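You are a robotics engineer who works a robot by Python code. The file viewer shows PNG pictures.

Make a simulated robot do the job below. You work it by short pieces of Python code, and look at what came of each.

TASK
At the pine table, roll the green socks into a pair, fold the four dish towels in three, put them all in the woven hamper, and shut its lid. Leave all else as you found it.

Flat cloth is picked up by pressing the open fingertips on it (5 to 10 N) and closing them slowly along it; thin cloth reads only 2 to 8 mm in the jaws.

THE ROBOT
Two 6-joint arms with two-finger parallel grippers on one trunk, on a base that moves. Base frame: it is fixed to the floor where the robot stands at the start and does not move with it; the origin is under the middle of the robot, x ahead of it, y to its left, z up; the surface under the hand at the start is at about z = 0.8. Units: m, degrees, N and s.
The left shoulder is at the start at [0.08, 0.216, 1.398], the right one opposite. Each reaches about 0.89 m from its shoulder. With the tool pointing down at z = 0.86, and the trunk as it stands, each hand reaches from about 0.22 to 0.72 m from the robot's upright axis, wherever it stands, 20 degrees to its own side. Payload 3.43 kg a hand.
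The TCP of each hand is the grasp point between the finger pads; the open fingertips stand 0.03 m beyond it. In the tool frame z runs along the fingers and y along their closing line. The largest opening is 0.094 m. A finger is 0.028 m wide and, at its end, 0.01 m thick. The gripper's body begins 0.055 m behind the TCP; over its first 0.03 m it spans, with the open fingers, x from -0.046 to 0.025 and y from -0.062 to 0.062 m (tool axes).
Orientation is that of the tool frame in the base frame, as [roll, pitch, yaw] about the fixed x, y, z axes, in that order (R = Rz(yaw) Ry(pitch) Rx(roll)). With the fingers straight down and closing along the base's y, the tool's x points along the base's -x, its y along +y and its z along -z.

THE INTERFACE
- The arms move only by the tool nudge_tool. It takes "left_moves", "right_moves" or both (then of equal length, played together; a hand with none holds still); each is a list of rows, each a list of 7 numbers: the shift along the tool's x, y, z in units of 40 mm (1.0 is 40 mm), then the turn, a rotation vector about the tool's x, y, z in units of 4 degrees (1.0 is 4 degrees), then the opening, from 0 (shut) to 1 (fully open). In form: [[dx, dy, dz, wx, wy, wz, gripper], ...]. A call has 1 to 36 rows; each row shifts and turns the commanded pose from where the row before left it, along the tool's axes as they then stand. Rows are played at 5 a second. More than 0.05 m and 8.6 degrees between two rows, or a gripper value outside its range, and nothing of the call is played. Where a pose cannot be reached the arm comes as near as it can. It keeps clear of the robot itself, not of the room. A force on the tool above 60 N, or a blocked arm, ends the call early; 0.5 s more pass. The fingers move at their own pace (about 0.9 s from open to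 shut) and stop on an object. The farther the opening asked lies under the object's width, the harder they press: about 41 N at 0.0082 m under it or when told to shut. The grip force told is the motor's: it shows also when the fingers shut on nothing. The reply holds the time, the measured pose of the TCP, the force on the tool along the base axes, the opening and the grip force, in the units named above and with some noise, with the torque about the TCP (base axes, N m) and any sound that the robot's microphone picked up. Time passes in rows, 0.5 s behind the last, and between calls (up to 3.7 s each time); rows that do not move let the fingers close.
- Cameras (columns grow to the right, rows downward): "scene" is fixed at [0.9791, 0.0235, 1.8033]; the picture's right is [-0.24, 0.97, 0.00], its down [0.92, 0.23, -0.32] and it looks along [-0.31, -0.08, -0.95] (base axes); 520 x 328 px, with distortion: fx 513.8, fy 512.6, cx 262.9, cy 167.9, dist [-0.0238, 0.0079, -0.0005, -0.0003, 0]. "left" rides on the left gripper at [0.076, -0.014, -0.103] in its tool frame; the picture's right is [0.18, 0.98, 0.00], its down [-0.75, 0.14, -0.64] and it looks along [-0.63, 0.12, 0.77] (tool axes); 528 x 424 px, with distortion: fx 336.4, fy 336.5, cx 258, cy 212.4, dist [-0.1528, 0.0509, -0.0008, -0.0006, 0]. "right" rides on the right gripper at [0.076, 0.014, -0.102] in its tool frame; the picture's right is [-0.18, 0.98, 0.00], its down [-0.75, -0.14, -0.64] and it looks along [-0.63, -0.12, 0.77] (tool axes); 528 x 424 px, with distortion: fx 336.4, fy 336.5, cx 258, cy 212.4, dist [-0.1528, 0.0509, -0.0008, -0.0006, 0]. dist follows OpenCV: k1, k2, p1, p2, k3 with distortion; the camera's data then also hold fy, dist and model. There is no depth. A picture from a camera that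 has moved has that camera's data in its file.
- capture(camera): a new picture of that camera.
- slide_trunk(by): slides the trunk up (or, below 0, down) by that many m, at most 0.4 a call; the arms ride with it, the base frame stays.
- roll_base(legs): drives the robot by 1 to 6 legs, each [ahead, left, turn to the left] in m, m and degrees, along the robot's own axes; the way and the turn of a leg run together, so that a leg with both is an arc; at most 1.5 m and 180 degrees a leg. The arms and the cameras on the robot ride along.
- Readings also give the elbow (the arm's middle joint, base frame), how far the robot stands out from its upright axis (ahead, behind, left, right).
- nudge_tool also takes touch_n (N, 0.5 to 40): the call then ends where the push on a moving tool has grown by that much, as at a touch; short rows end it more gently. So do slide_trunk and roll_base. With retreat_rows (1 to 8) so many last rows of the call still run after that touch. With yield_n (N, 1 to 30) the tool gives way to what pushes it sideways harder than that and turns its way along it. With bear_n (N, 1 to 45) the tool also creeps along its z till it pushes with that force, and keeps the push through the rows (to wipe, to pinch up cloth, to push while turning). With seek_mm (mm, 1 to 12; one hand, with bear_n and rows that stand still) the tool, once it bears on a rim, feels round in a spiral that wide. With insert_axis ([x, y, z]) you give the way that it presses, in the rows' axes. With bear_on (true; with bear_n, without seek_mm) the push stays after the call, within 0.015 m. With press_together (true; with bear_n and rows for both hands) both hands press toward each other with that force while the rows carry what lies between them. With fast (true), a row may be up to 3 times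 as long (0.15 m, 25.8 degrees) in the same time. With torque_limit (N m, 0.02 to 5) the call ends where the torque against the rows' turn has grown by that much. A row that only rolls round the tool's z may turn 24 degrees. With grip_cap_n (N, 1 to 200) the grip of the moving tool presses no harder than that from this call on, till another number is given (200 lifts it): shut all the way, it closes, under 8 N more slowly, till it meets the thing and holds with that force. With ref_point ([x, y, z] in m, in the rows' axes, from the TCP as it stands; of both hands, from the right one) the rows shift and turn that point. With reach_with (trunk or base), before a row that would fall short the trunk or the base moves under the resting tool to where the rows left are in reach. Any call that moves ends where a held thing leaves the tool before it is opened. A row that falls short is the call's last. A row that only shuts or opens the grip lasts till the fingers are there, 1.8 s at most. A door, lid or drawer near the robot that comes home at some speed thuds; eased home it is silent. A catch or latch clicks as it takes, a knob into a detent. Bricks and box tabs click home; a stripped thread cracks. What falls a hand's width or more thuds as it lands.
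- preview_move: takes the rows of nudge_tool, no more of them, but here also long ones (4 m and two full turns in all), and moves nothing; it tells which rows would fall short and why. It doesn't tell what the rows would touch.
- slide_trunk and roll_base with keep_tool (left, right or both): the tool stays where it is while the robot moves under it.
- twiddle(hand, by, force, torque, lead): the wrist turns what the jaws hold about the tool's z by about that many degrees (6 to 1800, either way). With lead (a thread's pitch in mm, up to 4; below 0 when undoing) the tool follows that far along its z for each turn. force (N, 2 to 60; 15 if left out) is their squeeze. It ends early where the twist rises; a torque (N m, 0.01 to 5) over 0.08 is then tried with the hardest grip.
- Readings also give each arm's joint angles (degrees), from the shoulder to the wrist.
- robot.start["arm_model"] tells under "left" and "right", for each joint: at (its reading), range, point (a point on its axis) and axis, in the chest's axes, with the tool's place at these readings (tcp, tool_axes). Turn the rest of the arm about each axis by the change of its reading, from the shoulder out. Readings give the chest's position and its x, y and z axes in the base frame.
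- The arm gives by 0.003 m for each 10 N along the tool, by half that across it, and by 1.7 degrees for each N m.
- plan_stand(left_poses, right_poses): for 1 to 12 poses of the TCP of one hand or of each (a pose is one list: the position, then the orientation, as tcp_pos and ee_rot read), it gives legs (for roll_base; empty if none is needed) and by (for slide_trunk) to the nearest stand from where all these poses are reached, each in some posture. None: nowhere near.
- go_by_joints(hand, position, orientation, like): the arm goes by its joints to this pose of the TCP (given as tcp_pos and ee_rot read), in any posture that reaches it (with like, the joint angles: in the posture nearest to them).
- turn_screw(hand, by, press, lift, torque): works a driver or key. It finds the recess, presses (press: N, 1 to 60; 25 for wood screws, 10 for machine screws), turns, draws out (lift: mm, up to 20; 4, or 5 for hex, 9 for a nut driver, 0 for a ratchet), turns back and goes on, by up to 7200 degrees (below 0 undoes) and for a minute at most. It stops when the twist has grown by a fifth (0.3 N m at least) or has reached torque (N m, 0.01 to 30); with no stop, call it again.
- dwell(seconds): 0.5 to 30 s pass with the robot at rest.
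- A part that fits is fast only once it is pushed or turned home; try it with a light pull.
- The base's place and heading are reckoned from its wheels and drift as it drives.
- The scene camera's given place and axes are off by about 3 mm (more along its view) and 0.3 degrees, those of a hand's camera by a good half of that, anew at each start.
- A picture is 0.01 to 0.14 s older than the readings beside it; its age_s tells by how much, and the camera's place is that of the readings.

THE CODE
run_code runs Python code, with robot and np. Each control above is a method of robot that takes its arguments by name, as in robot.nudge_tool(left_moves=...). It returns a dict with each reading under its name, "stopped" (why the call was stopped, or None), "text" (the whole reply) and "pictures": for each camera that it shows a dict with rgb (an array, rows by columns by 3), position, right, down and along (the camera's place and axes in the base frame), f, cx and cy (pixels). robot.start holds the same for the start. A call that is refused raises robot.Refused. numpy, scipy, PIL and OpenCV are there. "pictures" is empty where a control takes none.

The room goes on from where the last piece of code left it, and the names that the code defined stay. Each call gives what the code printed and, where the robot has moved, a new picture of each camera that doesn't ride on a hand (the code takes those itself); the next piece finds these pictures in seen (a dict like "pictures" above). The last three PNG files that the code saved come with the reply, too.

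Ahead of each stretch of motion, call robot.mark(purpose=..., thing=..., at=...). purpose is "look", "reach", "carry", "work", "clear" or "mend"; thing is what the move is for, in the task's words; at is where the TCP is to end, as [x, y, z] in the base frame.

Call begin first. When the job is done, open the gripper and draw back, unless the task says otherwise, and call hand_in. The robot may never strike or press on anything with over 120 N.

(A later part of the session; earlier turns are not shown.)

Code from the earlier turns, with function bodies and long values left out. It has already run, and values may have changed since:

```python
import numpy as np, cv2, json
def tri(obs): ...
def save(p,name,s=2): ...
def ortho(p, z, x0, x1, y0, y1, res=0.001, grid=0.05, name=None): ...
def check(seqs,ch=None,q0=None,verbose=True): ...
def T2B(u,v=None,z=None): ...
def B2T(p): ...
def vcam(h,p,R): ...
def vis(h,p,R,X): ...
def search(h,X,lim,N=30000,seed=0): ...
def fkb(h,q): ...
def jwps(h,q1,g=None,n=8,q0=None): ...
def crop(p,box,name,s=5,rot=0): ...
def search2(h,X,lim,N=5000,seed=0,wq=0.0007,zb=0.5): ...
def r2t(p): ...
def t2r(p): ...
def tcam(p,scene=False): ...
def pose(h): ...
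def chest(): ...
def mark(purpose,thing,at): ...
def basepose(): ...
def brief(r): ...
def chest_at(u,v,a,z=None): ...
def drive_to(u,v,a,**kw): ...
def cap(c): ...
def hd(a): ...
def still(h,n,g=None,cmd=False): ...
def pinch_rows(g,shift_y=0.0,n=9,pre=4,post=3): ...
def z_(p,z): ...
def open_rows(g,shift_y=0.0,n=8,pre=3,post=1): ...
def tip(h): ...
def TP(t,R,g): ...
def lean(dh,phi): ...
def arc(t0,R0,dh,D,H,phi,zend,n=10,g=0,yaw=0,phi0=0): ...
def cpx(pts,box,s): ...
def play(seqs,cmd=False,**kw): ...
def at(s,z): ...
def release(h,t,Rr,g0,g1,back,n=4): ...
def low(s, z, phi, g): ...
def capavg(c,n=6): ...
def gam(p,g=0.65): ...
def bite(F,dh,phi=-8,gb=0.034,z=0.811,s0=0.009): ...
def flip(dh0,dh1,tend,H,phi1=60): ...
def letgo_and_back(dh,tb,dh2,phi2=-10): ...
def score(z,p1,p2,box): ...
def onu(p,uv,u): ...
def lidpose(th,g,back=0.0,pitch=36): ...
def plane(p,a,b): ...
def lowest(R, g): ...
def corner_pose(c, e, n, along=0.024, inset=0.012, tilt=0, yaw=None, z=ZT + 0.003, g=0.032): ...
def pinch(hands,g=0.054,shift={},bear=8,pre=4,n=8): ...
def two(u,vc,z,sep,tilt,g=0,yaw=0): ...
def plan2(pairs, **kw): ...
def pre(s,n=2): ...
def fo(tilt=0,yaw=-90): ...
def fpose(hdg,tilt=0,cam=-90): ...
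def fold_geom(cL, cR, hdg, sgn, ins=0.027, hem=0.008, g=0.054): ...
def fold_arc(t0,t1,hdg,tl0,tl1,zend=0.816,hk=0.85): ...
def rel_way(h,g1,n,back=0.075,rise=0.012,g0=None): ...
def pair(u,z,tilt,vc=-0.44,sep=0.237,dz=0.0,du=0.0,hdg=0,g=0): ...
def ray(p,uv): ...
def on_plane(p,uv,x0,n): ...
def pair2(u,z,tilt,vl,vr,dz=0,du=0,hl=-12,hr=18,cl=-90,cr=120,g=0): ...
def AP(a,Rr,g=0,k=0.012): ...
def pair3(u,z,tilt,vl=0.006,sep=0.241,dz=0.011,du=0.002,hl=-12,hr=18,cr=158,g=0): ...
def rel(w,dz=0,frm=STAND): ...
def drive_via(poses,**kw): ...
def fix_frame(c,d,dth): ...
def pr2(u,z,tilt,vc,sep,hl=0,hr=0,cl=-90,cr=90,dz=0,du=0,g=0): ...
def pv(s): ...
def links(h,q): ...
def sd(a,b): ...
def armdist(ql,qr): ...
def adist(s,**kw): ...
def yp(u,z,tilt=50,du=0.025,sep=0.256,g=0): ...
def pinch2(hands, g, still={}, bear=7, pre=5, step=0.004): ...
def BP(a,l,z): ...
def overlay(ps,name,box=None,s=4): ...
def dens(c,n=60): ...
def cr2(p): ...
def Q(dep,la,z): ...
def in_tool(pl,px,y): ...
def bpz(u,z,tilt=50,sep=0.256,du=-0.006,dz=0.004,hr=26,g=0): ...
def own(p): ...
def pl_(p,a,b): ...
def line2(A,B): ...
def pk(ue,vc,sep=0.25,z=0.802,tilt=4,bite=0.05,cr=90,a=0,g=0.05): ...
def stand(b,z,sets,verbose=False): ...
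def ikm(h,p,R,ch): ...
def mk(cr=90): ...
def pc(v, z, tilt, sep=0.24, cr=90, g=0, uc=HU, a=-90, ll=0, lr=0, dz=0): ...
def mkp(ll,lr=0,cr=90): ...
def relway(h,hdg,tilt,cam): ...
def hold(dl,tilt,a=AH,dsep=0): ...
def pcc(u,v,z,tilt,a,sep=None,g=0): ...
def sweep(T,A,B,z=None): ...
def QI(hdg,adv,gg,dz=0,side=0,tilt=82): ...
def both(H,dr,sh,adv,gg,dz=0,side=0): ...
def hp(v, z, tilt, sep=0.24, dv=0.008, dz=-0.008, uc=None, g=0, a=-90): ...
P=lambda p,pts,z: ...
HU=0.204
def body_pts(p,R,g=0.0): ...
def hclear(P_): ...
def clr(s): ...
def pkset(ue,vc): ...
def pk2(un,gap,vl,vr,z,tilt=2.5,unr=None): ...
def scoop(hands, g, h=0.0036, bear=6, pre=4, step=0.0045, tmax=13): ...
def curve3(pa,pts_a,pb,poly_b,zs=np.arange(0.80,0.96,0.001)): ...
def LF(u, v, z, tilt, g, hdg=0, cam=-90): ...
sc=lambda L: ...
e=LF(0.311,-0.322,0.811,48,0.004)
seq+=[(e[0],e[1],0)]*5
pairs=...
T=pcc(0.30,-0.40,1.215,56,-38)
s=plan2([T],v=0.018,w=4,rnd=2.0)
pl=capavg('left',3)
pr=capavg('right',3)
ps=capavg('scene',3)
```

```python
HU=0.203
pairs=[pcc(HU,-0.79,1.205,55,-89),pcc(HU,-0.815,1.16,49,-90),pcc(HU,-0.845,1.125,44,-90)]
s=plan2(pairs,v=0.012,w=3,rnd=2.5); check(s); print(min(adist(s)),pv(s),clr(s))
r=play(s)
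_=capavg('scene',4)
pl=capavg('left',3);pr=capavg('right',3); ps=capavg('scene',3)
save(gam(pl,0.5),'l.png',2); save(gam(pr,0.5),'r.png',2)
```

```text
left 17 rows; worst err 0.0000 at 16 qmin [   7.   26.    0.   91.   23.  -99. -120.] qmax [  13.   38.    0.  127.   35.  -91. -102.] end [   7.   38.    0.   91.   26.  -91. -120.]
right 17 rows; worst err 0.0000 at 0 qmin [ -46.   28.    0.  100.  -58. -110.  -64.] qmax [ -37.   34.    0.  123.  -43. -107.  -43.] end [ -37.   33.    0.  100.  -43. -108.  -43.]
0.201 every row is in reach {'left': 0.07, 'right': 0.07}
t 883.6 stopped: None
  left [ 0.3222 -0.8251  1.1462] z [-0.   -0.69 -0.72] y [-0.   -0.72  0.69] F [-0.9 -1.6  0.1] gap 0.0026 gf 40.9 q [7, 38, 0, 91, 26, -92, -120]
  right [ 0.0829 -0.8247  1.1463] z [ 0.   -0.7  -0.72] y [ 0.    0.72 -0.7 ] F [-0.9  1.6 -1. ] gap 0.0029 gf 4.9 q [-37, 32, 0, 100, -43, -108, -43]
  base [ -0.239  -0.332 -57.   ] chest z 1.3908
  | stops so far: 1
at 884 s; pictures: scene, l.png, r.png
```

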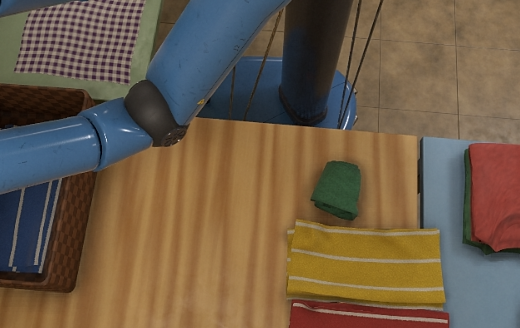

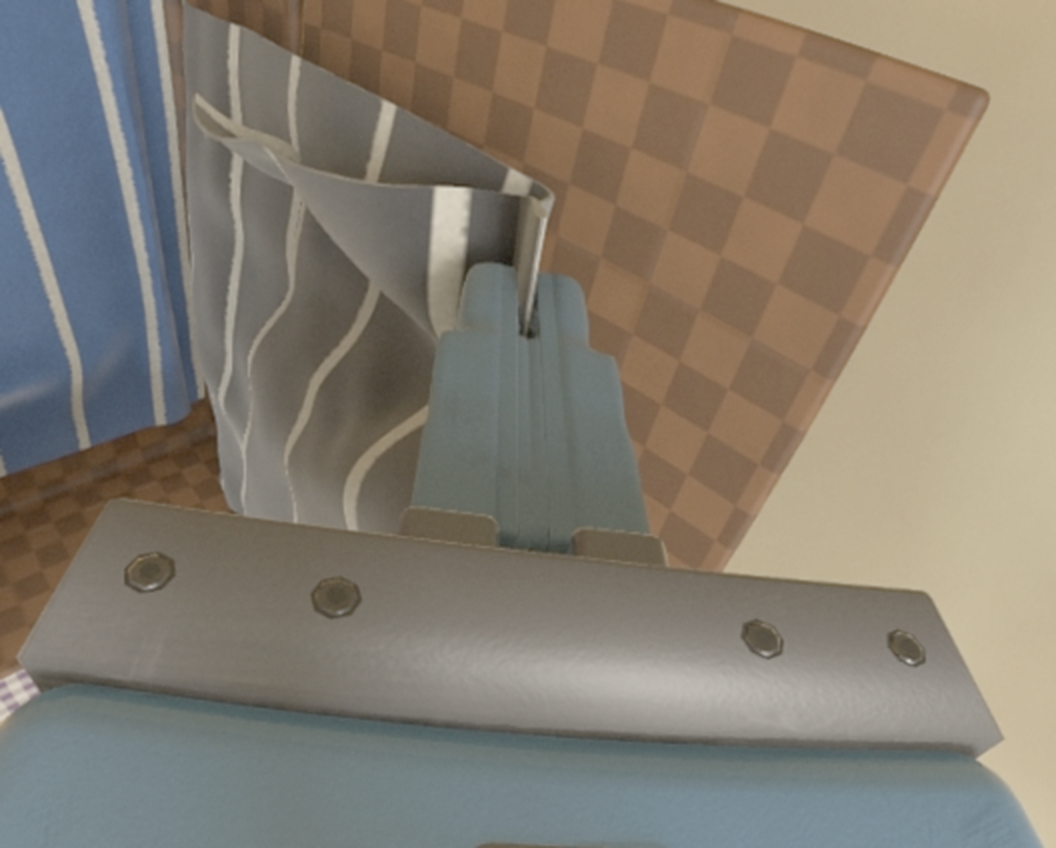

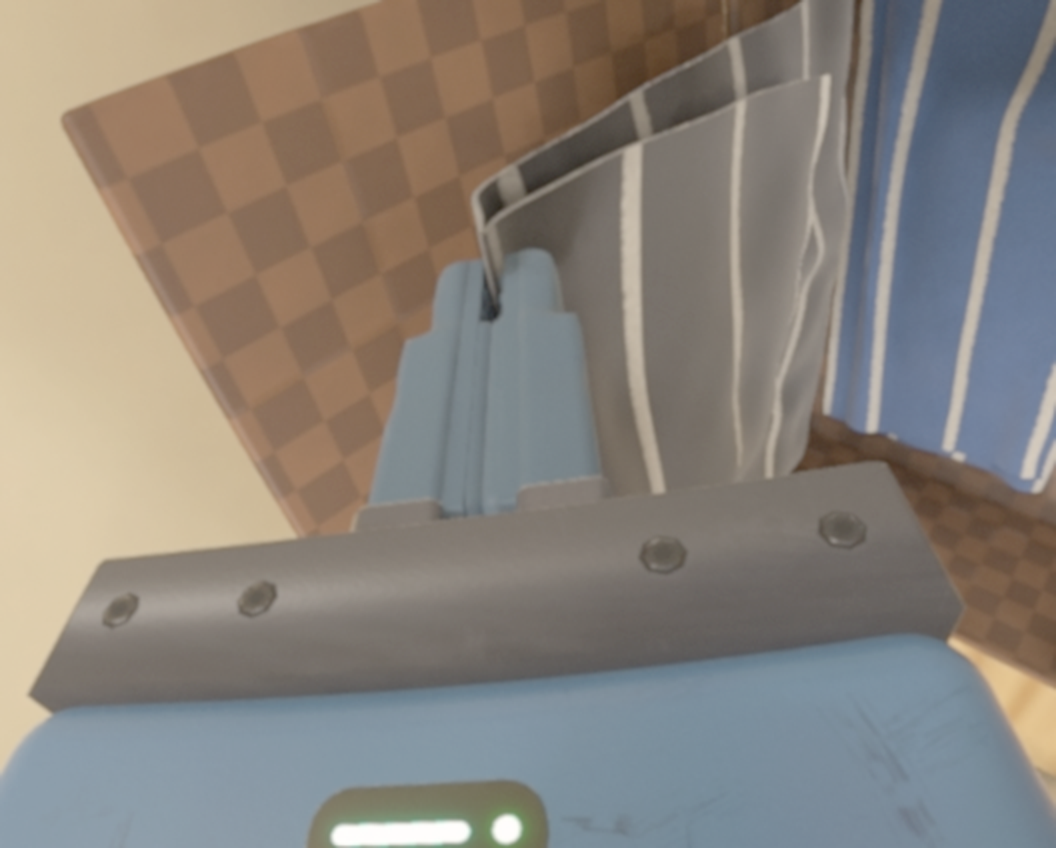

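```python
print('lid corners',P(pl,[(990,92)],1.175),P(pr,[(60,118)],1.175))
print('blue hem',P(pl,[(163,3),(190,280),(205,398)],0.812),P(pr,[(864,3),(838,280),(823,413)],0.812))
print('blue ends',P(pl,[(2,474),(160,427)],0.815),P(pr,[(875,433),(1040,490)],0.815))
print('rim far',P(pr,[(955,637),(1054,683)],0.927),'near',P(pl,[(2,678)],0.927))
h2=lambda L:[(x/2,y/2) for x,y in L]
for o in curve3(pl,h2([(182,5),(188,150),(194,300),(205,375),(217,420),(222,480)]),pr,h2([(853,-40),(853,2),(850,100),(849,195),(838,280),(822,370),(808,440),(795,468)]),zs=np.arange(0.82,1.05,0.001)): print(o)
crop(gam(pl,0.45),(70,0,250,270),'l.png',4); crop(gam(pr,0.45),(340,0,460,250),'r.png',4)
```

```text
lid corners [array([ 0.388, -0.944,  1.175])] [array([ 0.023, -0.933,  1.175])]
blue hem [array([ 0.328, -0.887,  0.812]), array([ 0.163, -0.888,  0.812]), array([ 0.063, -0.888,  0.812])] [array([ 0.078, -0.889,  0.812]), array([ 0.245, -0.89 ,  0.812]), array([ 0.36 , -0.889,  0.812])]
blue ends [array([ 0.061, -0.746,  0.815]), array([ 0.053, -0.851,  0.815])] [array([ 0.358, -0.847,  0.815]), array([ 0.355, -0.736,  0.815])]
rim far [array([ 0.389, -0.744,  0.927]), array([ 0.387, -0.69 ,  0.927])] near [array([ 0.014, -0.702,  0.927])]
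(array([ 0.334, -0.883,  0.85 ]), 0.1)
(array([ 0.274, -0.869,  0.88 ]), 0.2)
(array([ 0.178, -0.871,  0.86 ]), 0.1)
(array([ 0.178, -0.846,  0.932]), 0.1)
(array([ 0.073, -0.881,  0.85 ]), 0.1)
(array([ 0.093, -0.851,  0.924]), 0.1)
at 884 s; pictures: l.png, r.png
```

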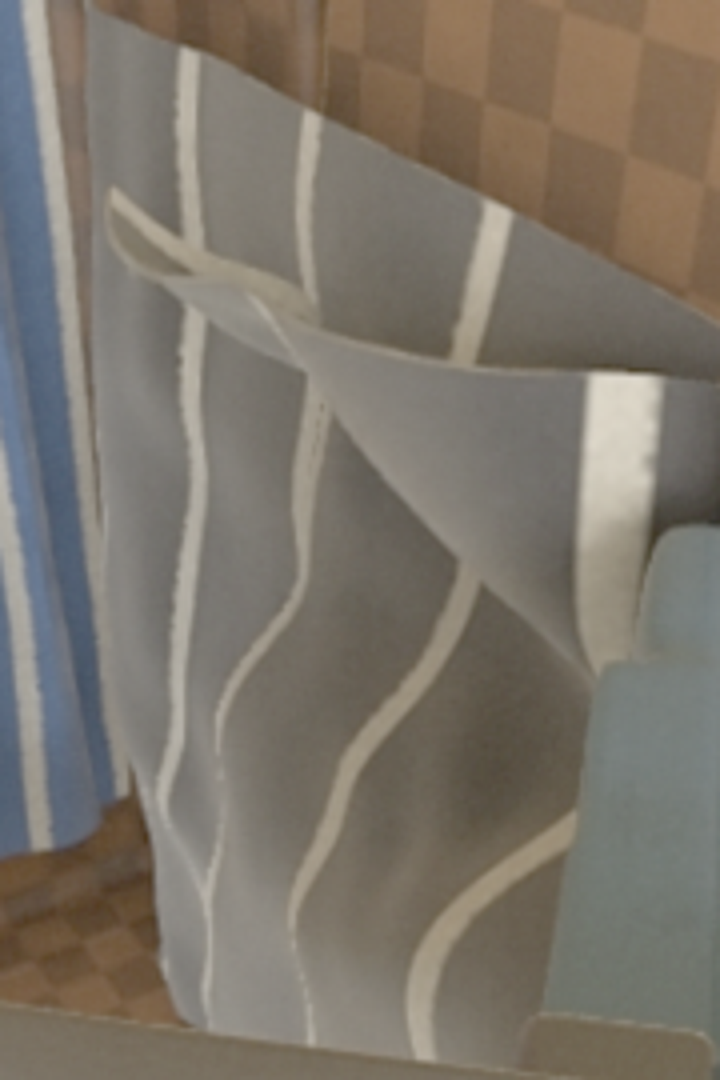

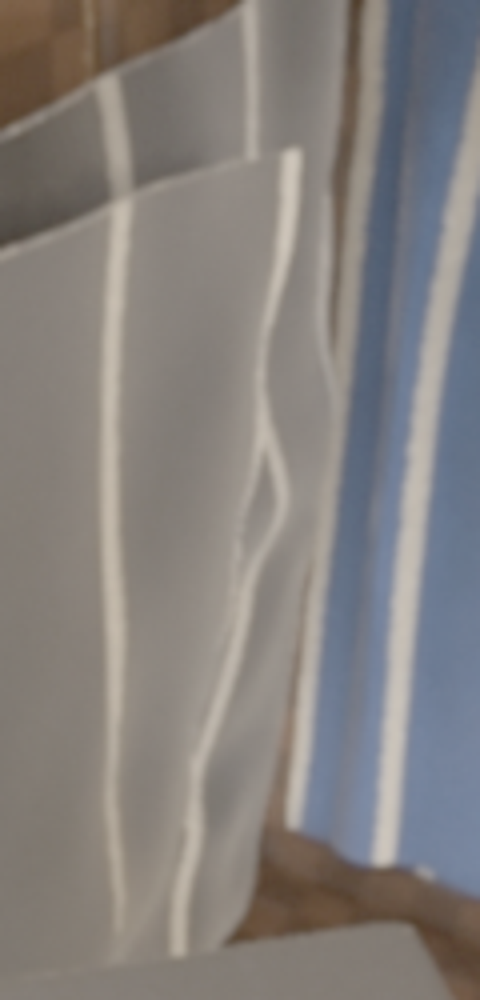

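```python
def pb(v,z,tilt,ll=15,g=0,sep=0.243,lr=0): return pc(v,z,tilt,sep=sep,uc=HU,a=-90,g=g,ll=ll,lr=lr)
pairs=[pb(-0.842,1.102,42,ll=8),pb(-0.831,1.079,40,ll=13),pb(-0.743,0.987,32)]
s=plan2(pairs,v=0.012,w=3,rnd=1.2); check(s); print(min(adist(s)),pv(s),clr(s))
mark('work','black dish towel',pairs[-1][1][0])
r=play(s)
pl=capavg('left',3);pr=capavg('right',3); ps=capavg('scene',3)
save(gam(pl,0.5),'l.png',2); save(gam(pr,0.5),'r.png',2); crop(gam(ps,0.5),(0,60,160,328),'s.png',4)
```

```text
left 17 rows; worst err 0.0000 at 4 qmin [   4.   18.    0.   91.   10.  -91. -132.] qmax [   7.   37.    0.  101.   25.  -86. -121.] end [   7.   18.    0.  101.   10.  -86. -132.]
right 17 rows; worst err 0.0000 at 0 qmin [ -44.   22.    0.   97.  -43. -108.  -43.] qmax [ -37.   32.    0.  100.  -33. -107.  -26.] end [ -44.   22.    0.   97.  -33. -107.  -26.]
0.156 every row is in reach {'left': 0.067, 'right': 0.07}
t 887.9 stopped: None
  left [ 0.3179 -0.7266  1.0119] z [ 0.22 -0.53 -0.82] y [-0.13 -0.85  0.51] F [-0.1 -2.9 -0.9] gap 0.0026 gf 41.0 q [7, 18, 0, 102, 10, -86, -132]
  right [ 0.0807 -0.7267  1.0132] z [-0.01 -0.53 -0.85] y [-0.01  0.85 -0.53] F [-1.9 -1.6 -0.5] gap 0.0029 gf 5.3 q [-44, 22, 0, 97, -33, -108, -26]
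  base [ -0.239  -0.332 -57.   ] chest z 1.3908
  | stops so far: 1
at 888 s; pictures: scene, l.png, r.png, s.png
```

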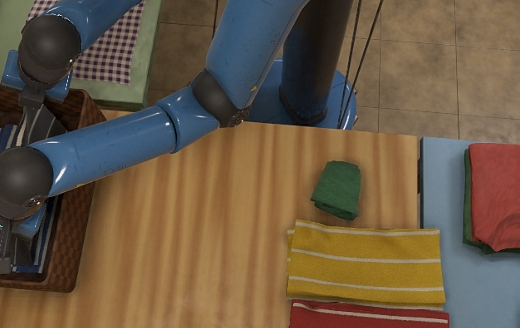

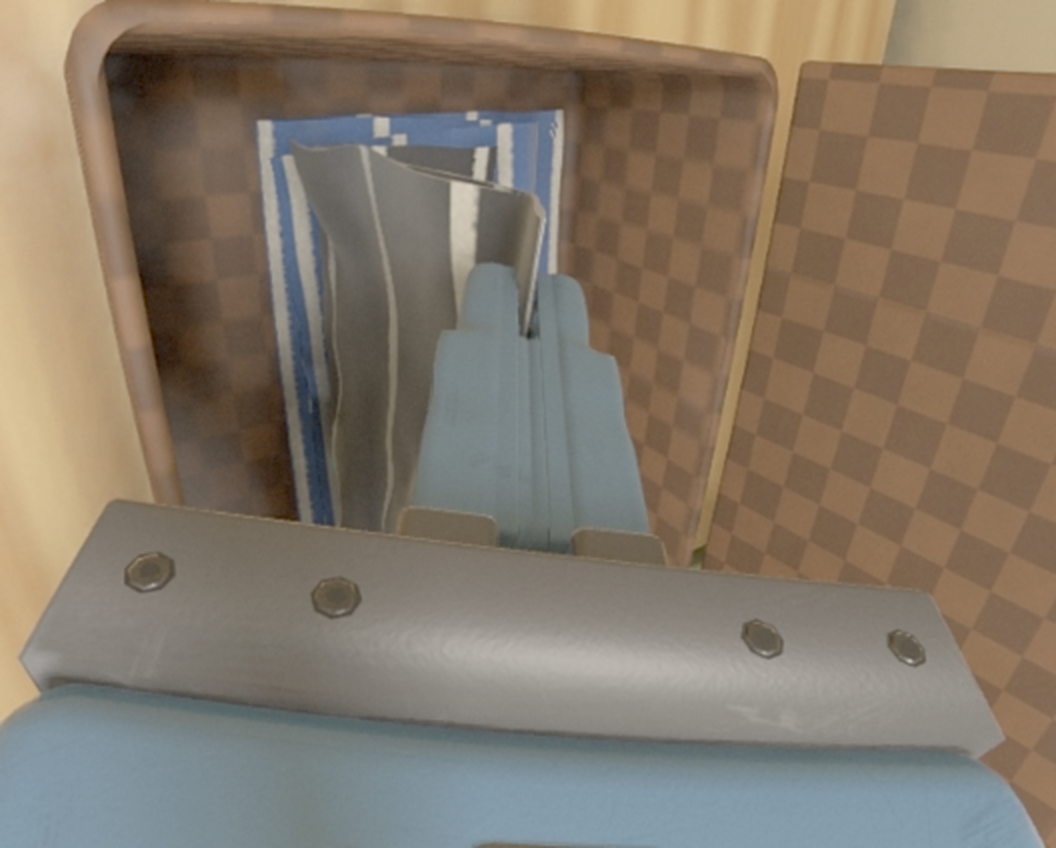

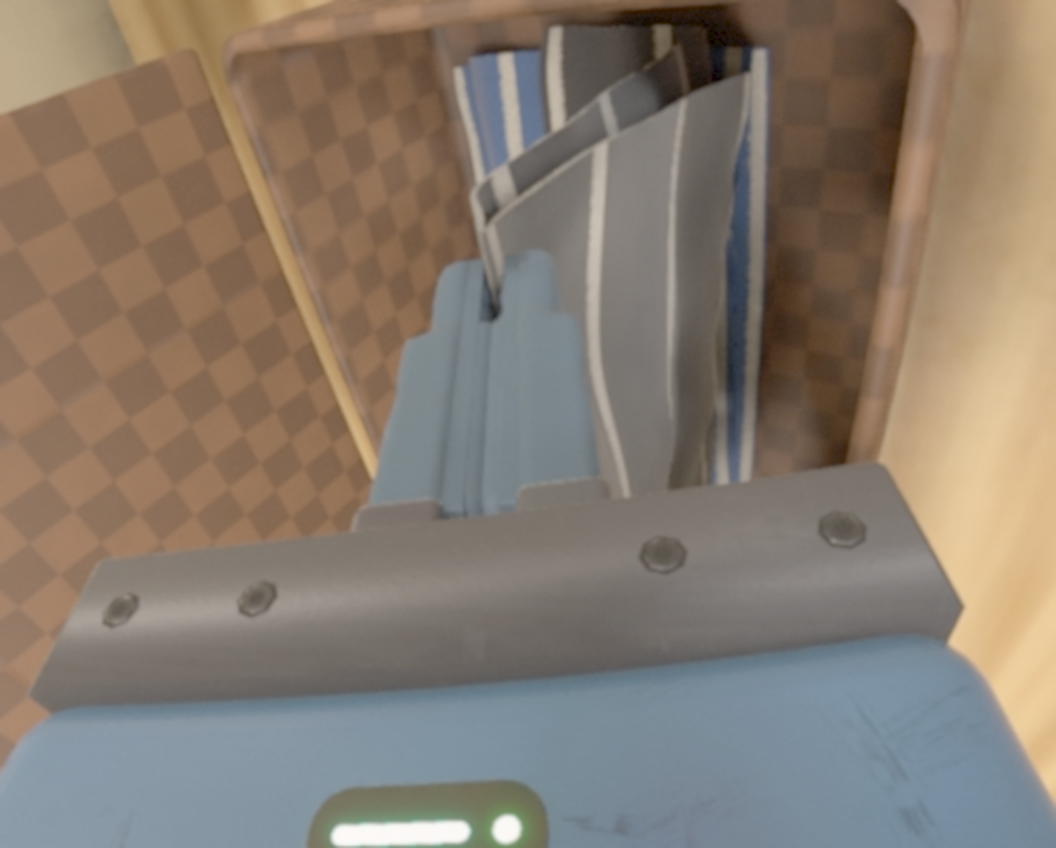

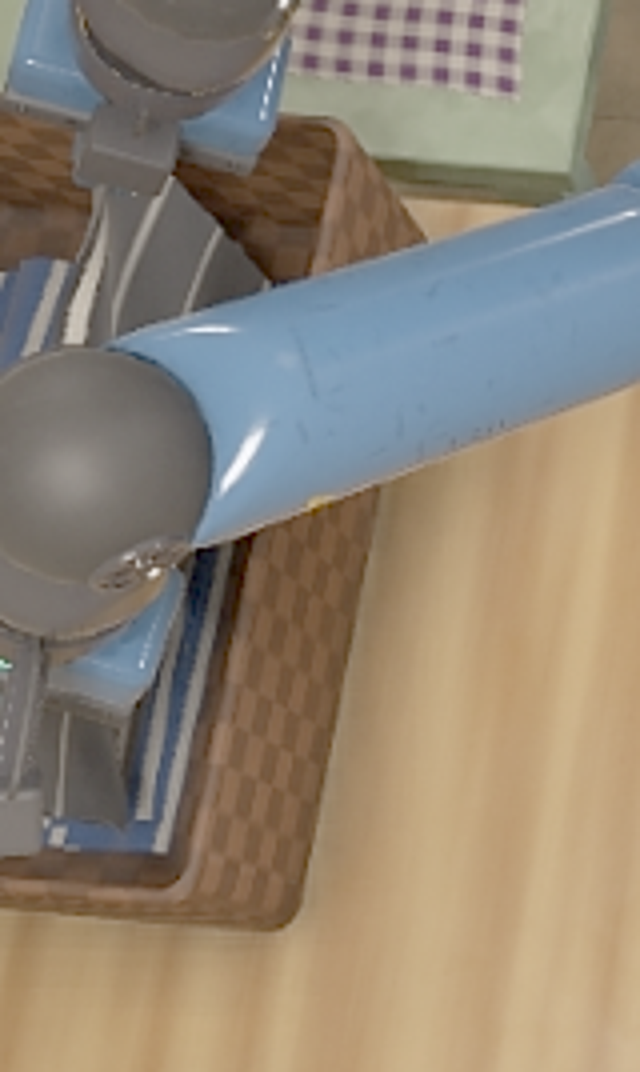

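```python
print('R laid',P(pr,[(545,28),(553,125),(663,27),(712,40)],0.820))
print('L laid',P(pl,[(497,148),(482,148),(390,148)],0.820))
for nm,p_,pts,u0 in [('R long',pr,[(503,170),(603,97),(677,50)],0.052),('R short',pr,[(490,222),(602,143),(684,99),(748,73)],0.056),
                     ('L short',pl,[(465,183),(366,147),(295,145)],0.352)]:
    print(nm,[on_plane(p_,(x/2,y/2),[u0,0,0],np.array([1.,0,0])).round(3) for x,y in pts],[on_plane(p_,(x/2,y/2),[0,-0.758,0],np.array([0,1.,0])).round(3) for x,y in pts])
print(tri([(pl,(295/2,145/2)),(ps,(122/4,60+828/4))]))
for o in curve3(pl,h2([(328,260),(335,330),(338,400),(331,450),(335,520)]),pr,h2([(750,73),(746,130),(735,180),(727,240),(724,300),(717,360),(712,430),(703,485)]),zs=np.arange(0.81,0.95,0.001)): print(o)
crop(gam(pl,0.45),(110,40,310,270),'l.png',4); crop(gam(pr,0.45),(210,0,410,250),'r.png',4)
```

```text
R laid [array([ 0.05 , -0.826,  0.82 ]), array([ 0.093, -0.829,  0.82 ]), array([ 0.053, -0.772,  0.82 ]), array([ 0.059, -0.753,  0.82 ])]
L laid [array([ 0.344, -0.841,  0.82 ]), array([ 0.344, -0.833,  0.82 ]), array([ 0.344, -0.786,  0.82 ])]
R long [array([ 0.052, -0.747,  0.977]), array([ 0.052, -0.749,  0.922]), array([ 0.052, -0.748,  0.868])] [array([ 0.058, -0.758,  0.961]), array([ 0.057, -0.758,  0.905]), array([ 0.057, -0.758,  0.843])]
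R short [array([ 0.056, -0.74 ,  0.993]), array([ 0.056, -0.738,  0.947]), array([ 0.056, -0.731,  0.91 ]), array([ 0.056, -0.721,  0.883])] [array([ 0.068, -0.758,  0.971]), array([ 0.069, -0.758,  0.909]), array([ 0.076, -0.758,  0.839]), array([ 0.088, -0.758,  0.752])]
L short [array([ 0.352, -0.732,  0.981]), array([ 0.352, -0.744,  0.896]), array([ 0.352, -0.726,  0.881])] [array([ 0.345, -0.758,  0.936]), array([ 0.349, -0.758,  0.862]), array([ 0.343, -0.758,  0.77 ])]
(array([ 0.3475, -0.736 ,  0.8459]), [0.0015566050842550252, 0.0015566050842550992])
(array([ 0.295, -0.758,  0.81 ]), 2.3)
(array([ 0.266, -0.754,  0.825]), 0.1)
(array([ 0.241, -0.747,  0.845]), 0.1)
(array([ 0.197, -0.752,  0.81 ]), 1.5)
(array([ 0.153, -0.75 ,  0.81 ]), 0.6)
at 888 s; pictures: l.png, r.png
```

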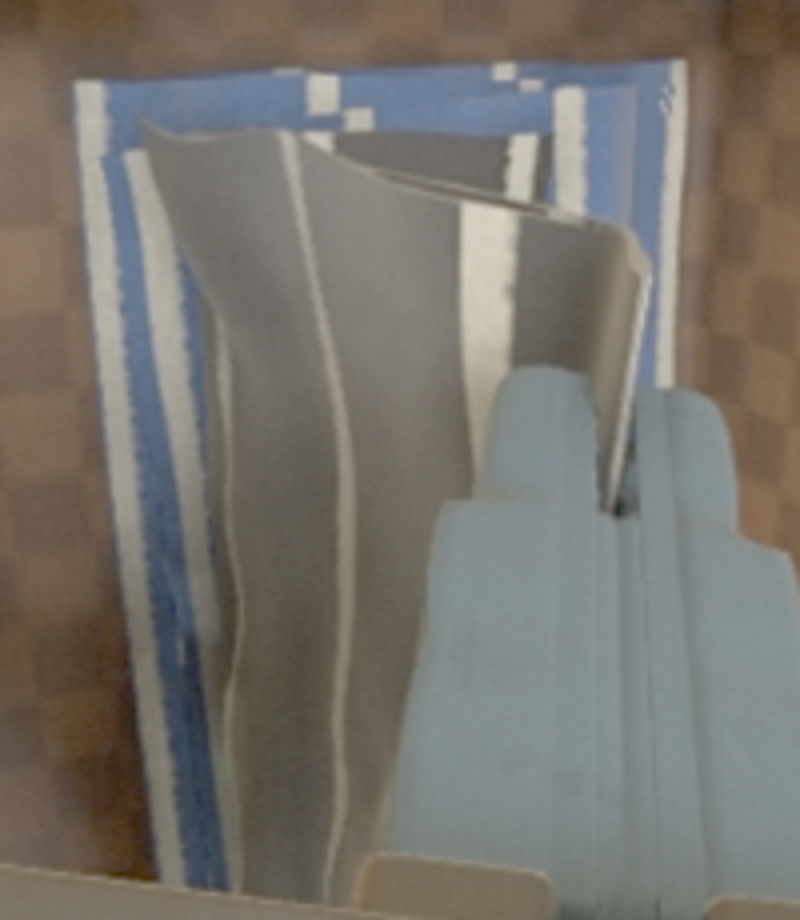

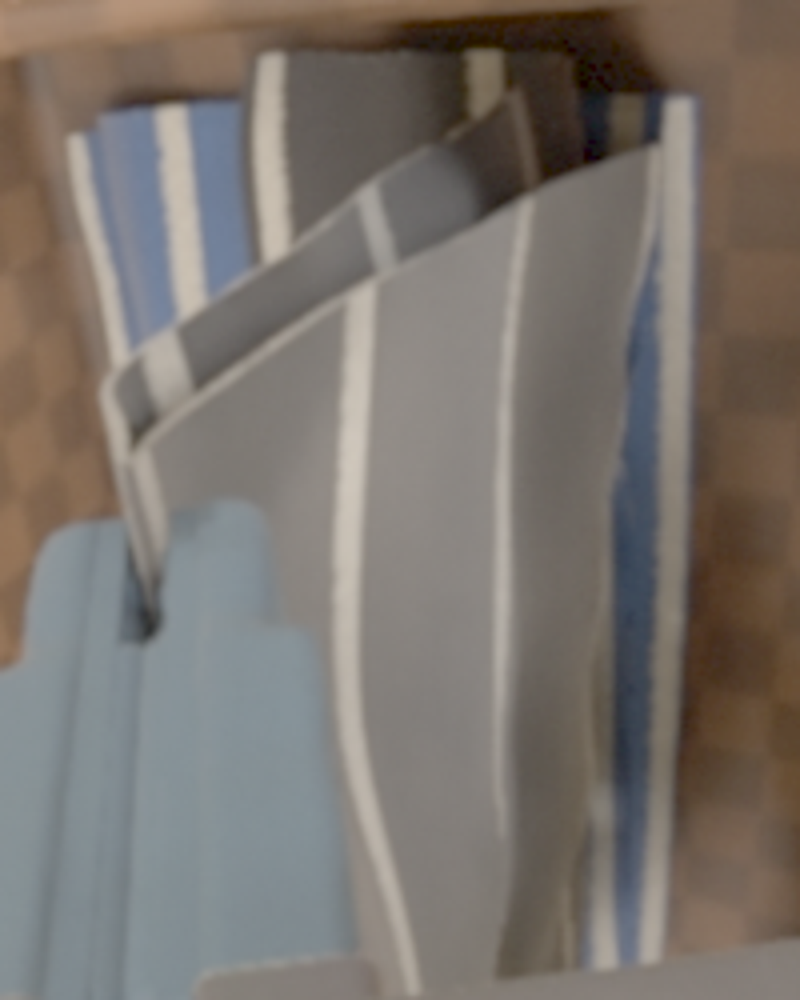

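```python
pairs=[pb(-0.736,0.972,31),pb(-0.752,0.943,30,ll=13),pb(-0.812,0.873,25,ll=10),pb(-0.838,0.848,24,ll=8)]
s=plan2(pairs,v=0.012,w=3,rnd=1.2); check(s); print(min(adist(s)),pv(s),clr(s))
r=play(s)
pl=capavg('left',3);pr=capavg('right',3); ps=capavg('scene',3)
save(gam(pl,0.5),'l.png',2); save(gam(pr,0.5),'r.png',2); crop(gam(ps,0.5),(0,60,160,328),'s.png',4)
```

```text
left 17 rows; worst err 0.0000 at 15 qmin [   1.   17.    0.   51.    7.  -85. -132.] qmax [   7.   35.    0.  101.   10.  -63. -127.] end [   1.   35.    0.   51.    8.  -63. -127.]
right 17 rows; worst err 0.0000 at 15 qmin [ -44.   20.    0.   68.  -33. -107.  -26.] qmax [-30.  25.   0.  96. -21. -83. -23.] end [-30.  25.   0.  68. -21. -83. -26.]
0.155 every row is in reach {'left': 0.032, 'right': 0.025}
t 892.2 stopped: None
  left [ 0.321  -0.8258  0.8754] z [ 0.13 -0.41 -0.9 ] y [-0.06 -0.91  0.4 ] F [-1.1 -1.8 -0.2] gap 0.0026 gf 40.9 q [1, 35, 0, 52, 8, -63, -127]
  right [ 0.0823 -0.8257  0.8746] z [ 0.   -0.41 -0.91] y [ 0.    0.91 -0.41] F [-0.6  0.7  0.2] gap 0.0029 gf 5.3 q [-30, 25, 0, 68, -21, -83, -26]
  base [ -0.239  -0.332 -57.   ] chest z 1.3908
  | stops so far: 1
at 892 s; pictures: scene, l.png, r.png, s.png
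```

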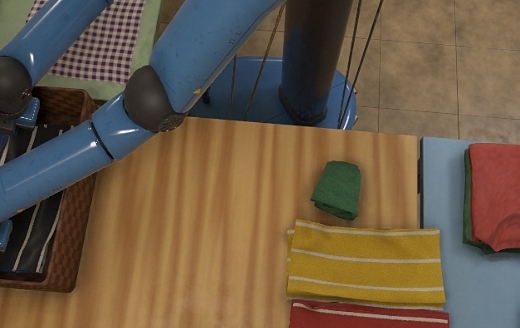

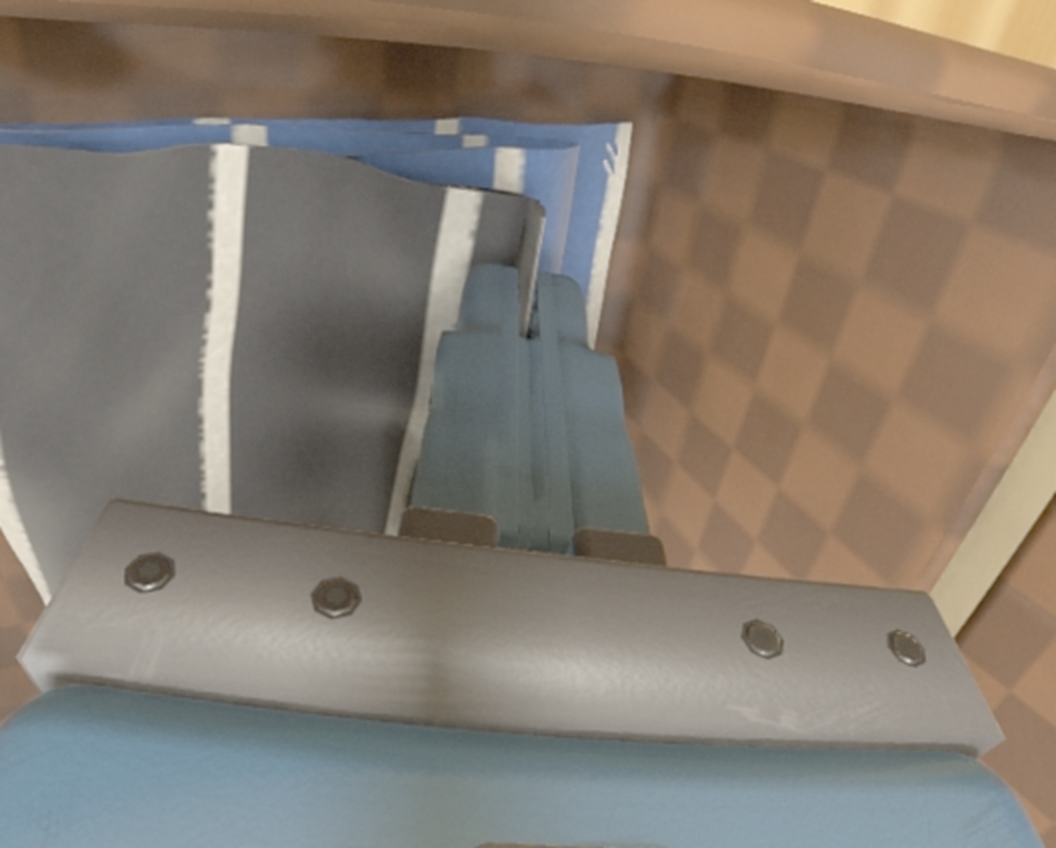

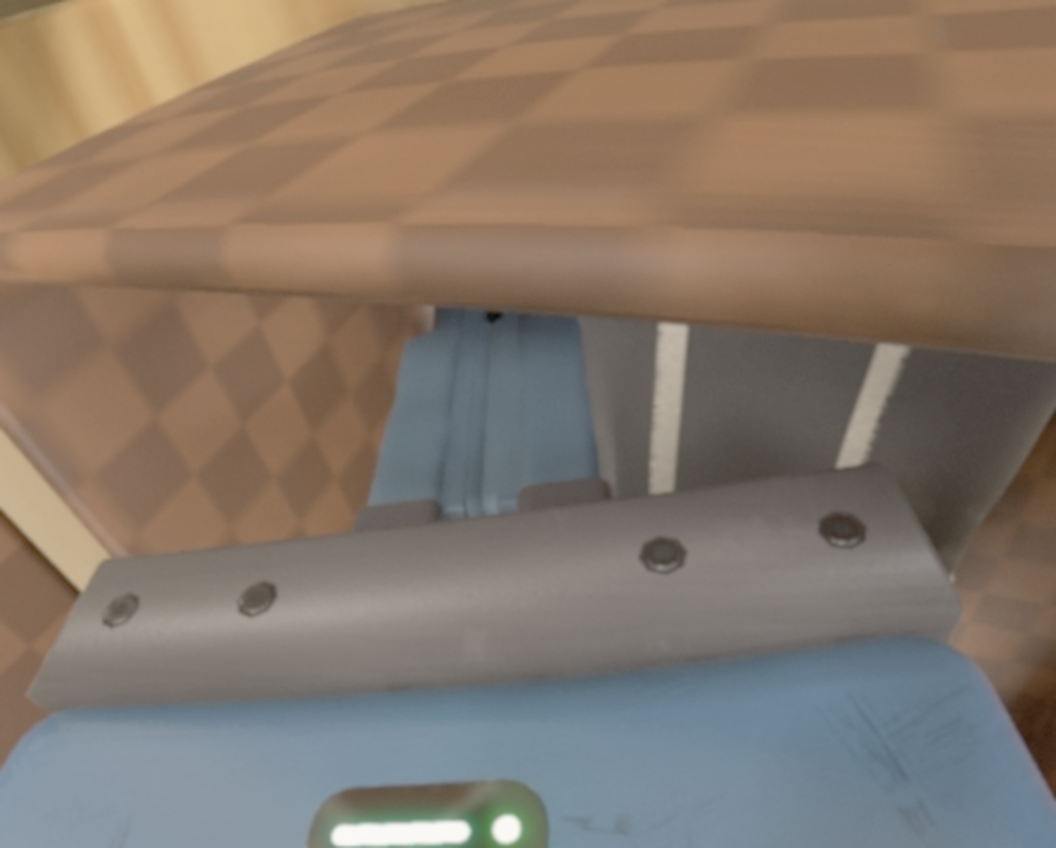

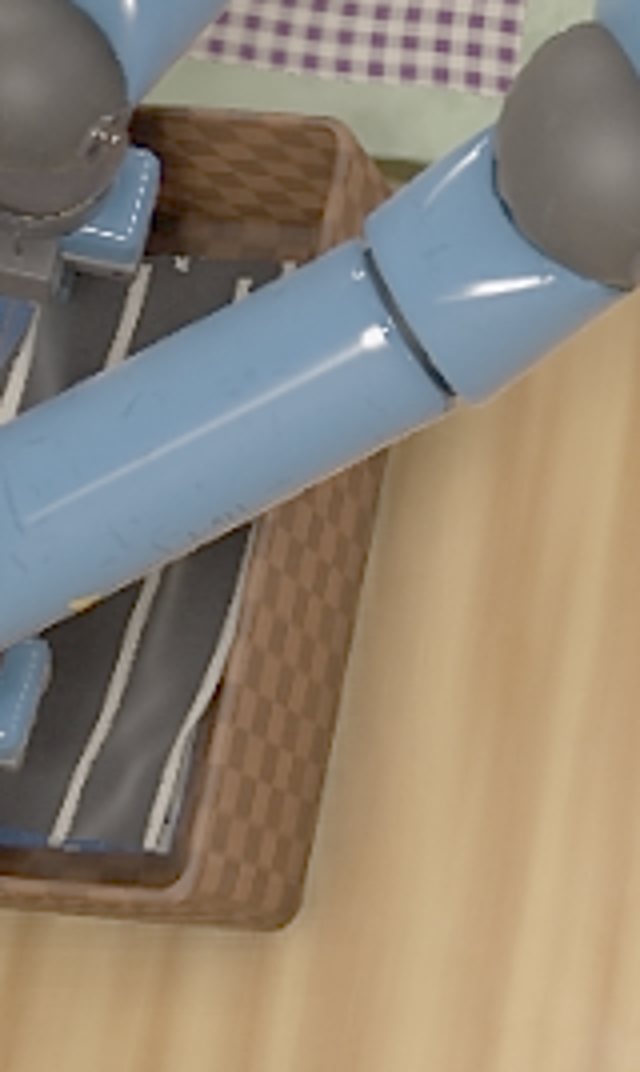

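```python
print('R stripes',P(pr,[(672,325),(893,348),(1054,400),(950,580)],0.828),'L',P(pl,[(230,147),(462,190),(2,470),(45,595)],0.828))
G=0.018/0.094
def pb2(v,z,tilt,dv=0,**k):
    L,Rr=pb(v,z,tilt,**k); return L,(Rr[0]+[0,-dv,0],Rr[1],Rr[2])
s0=plan2([pb2(-0.841,0.845,25,dv=0.008,ll=8)],v=0.006,rnd=0.8)
pairs=[pb2(-0.850,0.846,26,dv=0.007,ll=8,g=G),pb2(-0.866,0.846,28,dv=0.002,ll=8,g=G),pb2(-0.862,0.858,28,ll=8,g=G)]
seq={h:list(s0[h]) for h in s0}
for i,h in enumerate(('left','right')):
    a=s0[h][-1]; b,c,d=[p[i] for p in pairs]
    seq[h]+=[(a[0],a[1],0.14),((a[0]+b[0])/2,b[1],G),b,((b[0]+c[0])/2,c[1],G),c,c,d]
check(seq); print(min(adist(seq)),pv(seq),clr(seq))
mark('clear','black dish towel',np.array([0.08,-0.76,1.0]))
r=play(seq)
s=plan2([pb(-0.83,0.91,26,ll=6,g=0.025/0.094),pb(-0.76,0.985,26,ll=0,g=0.035/0.094)],v=0.026,w=5,rnd=1.2); check(s); print(clr(s))
r=play(s)
pl=capavg('left',3);pr=capavg('right',3); ps=capavg('scene',3)
save(gam(pl,0.5),'l.png',2); save(gam(pr,0.5),'r.png',2); crop(gam(ps,0.5),(0,60,160,328),'s.png',4)
```

```text
R stripes [array([ 0.095, -0.808,  0.828]), array([ 0.096, -0.758,  0.828]), array([ 0.105, -0.724,  0.828]), array([ 0.171, -0.73 ,  0.828])] L [array([ 0.355, -0.781,  0.828]), array([ 0.346, -0.831,  0.828]), array([ 0.287, -0.724,  0.828]), array([ 0.247, -0.724,  0.828])]
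left 10 rows; worst err 0.0000 at 0 qmin [  -0.   35.    0.   43.    8.  -62. -129.] qmax [   1.   39.    0.   51.   11.  -55. -128.] end [   0.   37.    0.   49.   10.  -58. -128.]
right 10 rows; worst err 0.0000 at 5 qmin [-30.  25.   0.  64. -25. -82. -26.] qmax [-29.  27.   0.  68. -22. -78. -25.] end [-30.  26.   0.  68. -25. -81. -26.]
0.18 every row is in reach {'left': 0.012, 'right': 0.01}
t 895.2 stopped: None
  left [ 0.3212 -0.8478  0.8834] z [ 0.12 -0.47 -0.88] y [-0.06 -0.88  0.46] F [-0.9 -1.7 -0.9] gap 0.0177 gf 0.0 q [0, 37, 0, 48, 10, -58, -128]
  right [ 0.0808 -0.8482  0.8847] z [ 0.   -0.47 -0.88] y [-0.    0.88 -0.47] F [ 0.6 -1.  -2. ] gap 0.018 gf 0.0 q [-29, 26, 0, 68, -25, -81, -26]
  base [ -0.239  -0.332 -57.   ] chest z 1.3908
  | stops so far: 1
left 8 rows; worst err 0.0000 at 2 qmin [   0.   28.    0.   52.   10.  -96. -128.] qmax [   9.   36.    0.   88.   17.  -61. -127.] end [   9.   28.    0.   88.   17.  -96. -127.]
right 8 rows; worst err 0.0000 at 1 qmin [ -40.   24.    0.   70.  -26. -109.  -29.] qmax [-30.  26.   0.  95. -24. -83. -27.] end [ -40.   24.    0.   95.  -26. -109.  -28.]
{'left': 0.02, 'right': 0.02}
t 897.3 stopped: None
  left [ 0.3229 -0.747   1.0122] z [ 0.01 -0.44 -0.9 ] y [-0.   -0.9   0.44] F [ 0.5 -3.8 -2.7] gap 0.0351 gf 0.0 q [8, 28, 0, 89, 17, -96, -127]
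  right [ 0.0816 -0.7467  1.0123] z [ 0.   -0.44 -0.9 ] y [-0.    0.9  -0.44] F [-1.3 -0.9 -2.9] gap 0.0339 gf 0.0 q [-40, 24, 0, 96, -26, -109, -28]
  base [ -0.239  -0.332 -57.   ] chest z 1.3908
  | stops so far: 1
at 897 s; pictures: scene, l.png, r.png, s.png
```

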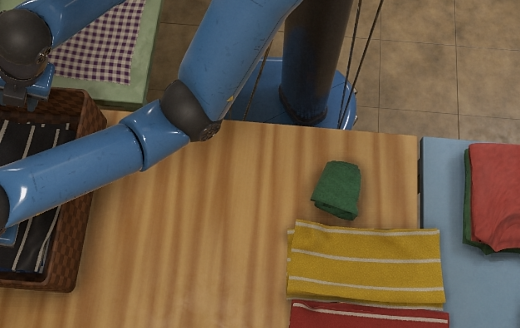

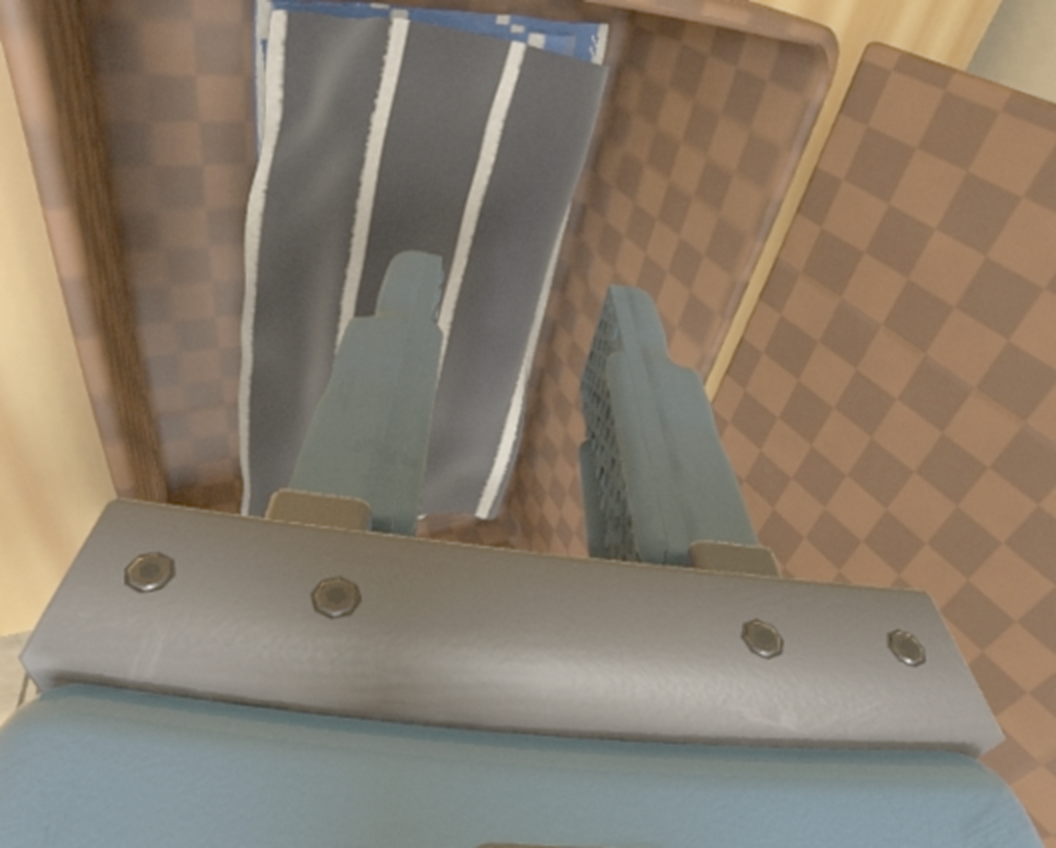

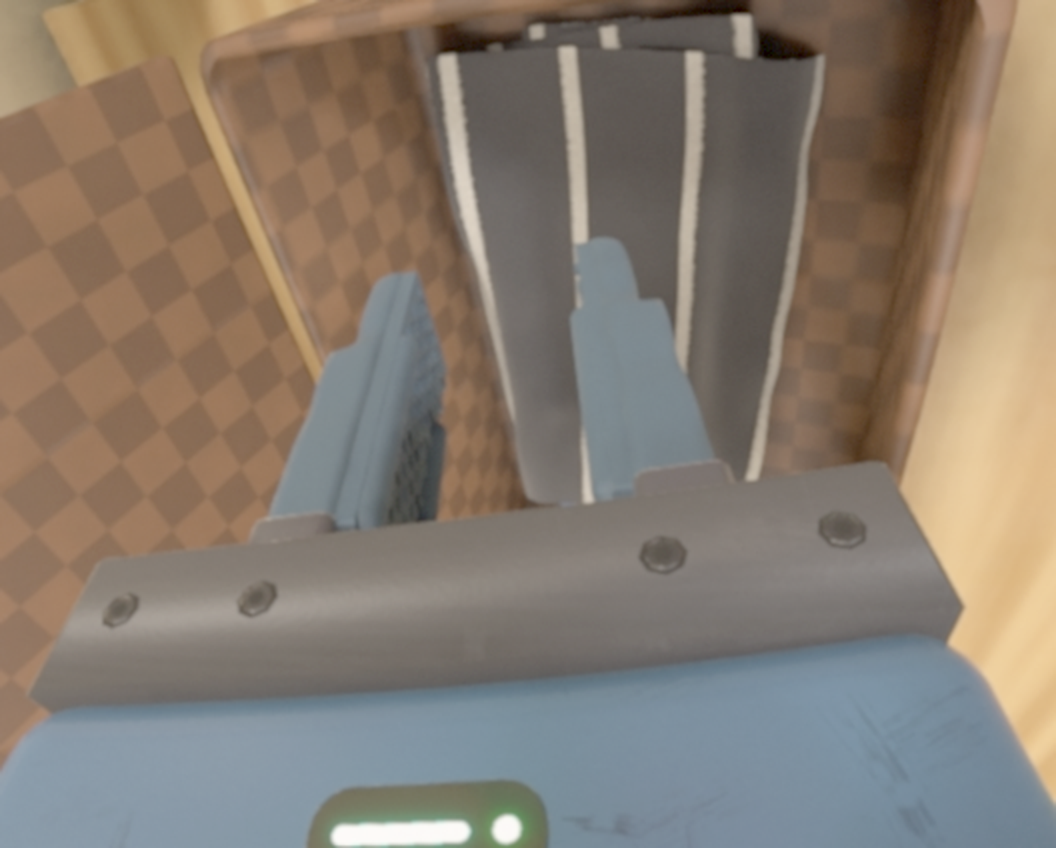

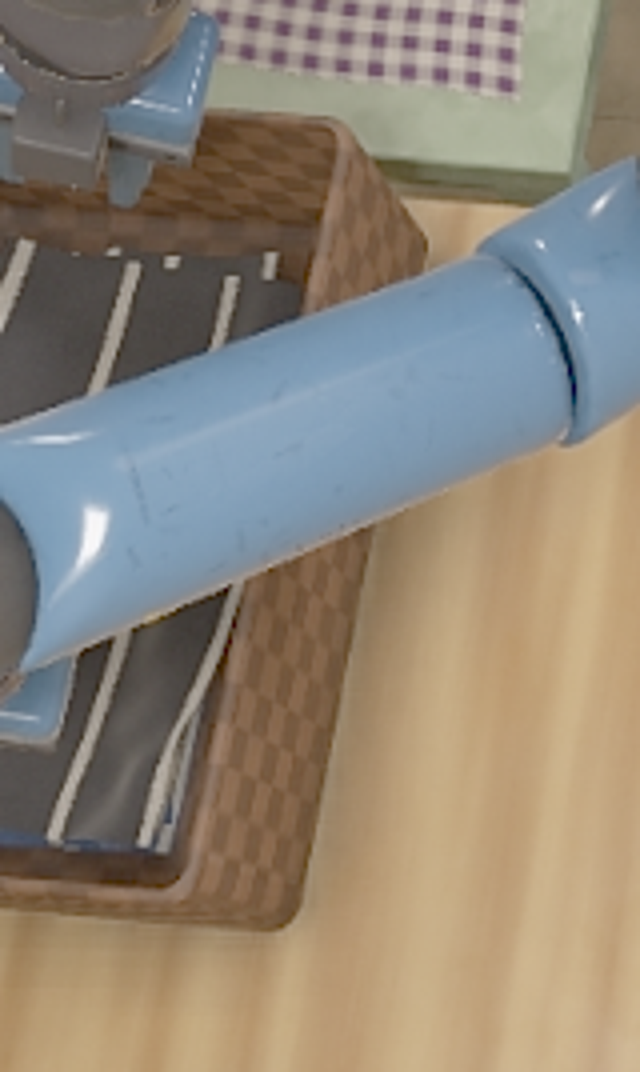

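```python
print('R: crease, top hem',P(pr,[(437,57),(823,57)],0.826),'2nd crease, bottom hem',P(pr,[(754,15),(528,25)],0.820))
print('L: crease, top hem',P(pl,[(607,66),(272,10)],0.826))
ortho(gam(pr,0.5),0.824,0.0,0.4,-0.93,-0.63,res=0.0005,name='o2.png'); ortho(gam(pl,0.5),0.824,0.0,0.4,-0.93,-0.63,res=0.0005,name='o.png')
crop(gam(capavg('right',8),0.45),(205,0,425,70),'r.png',6)
```

```text
R: crease, top hem [array([ 0.057, -0.871,  0.826]), array([ 0.068, -0.71 ,  0.826])] 2nd crease, bottom hem [array([ 0.053, -0.736,  0.82 ]), array([ 0.05 , -0.827,  0.82 ])]
L: crease, top hem [array([ 0.347, -0.881,  0.826]), array([ 0.355, -0.734,  0.826])]
at 897 s; pictures: o2.png, o.png, r.png
```

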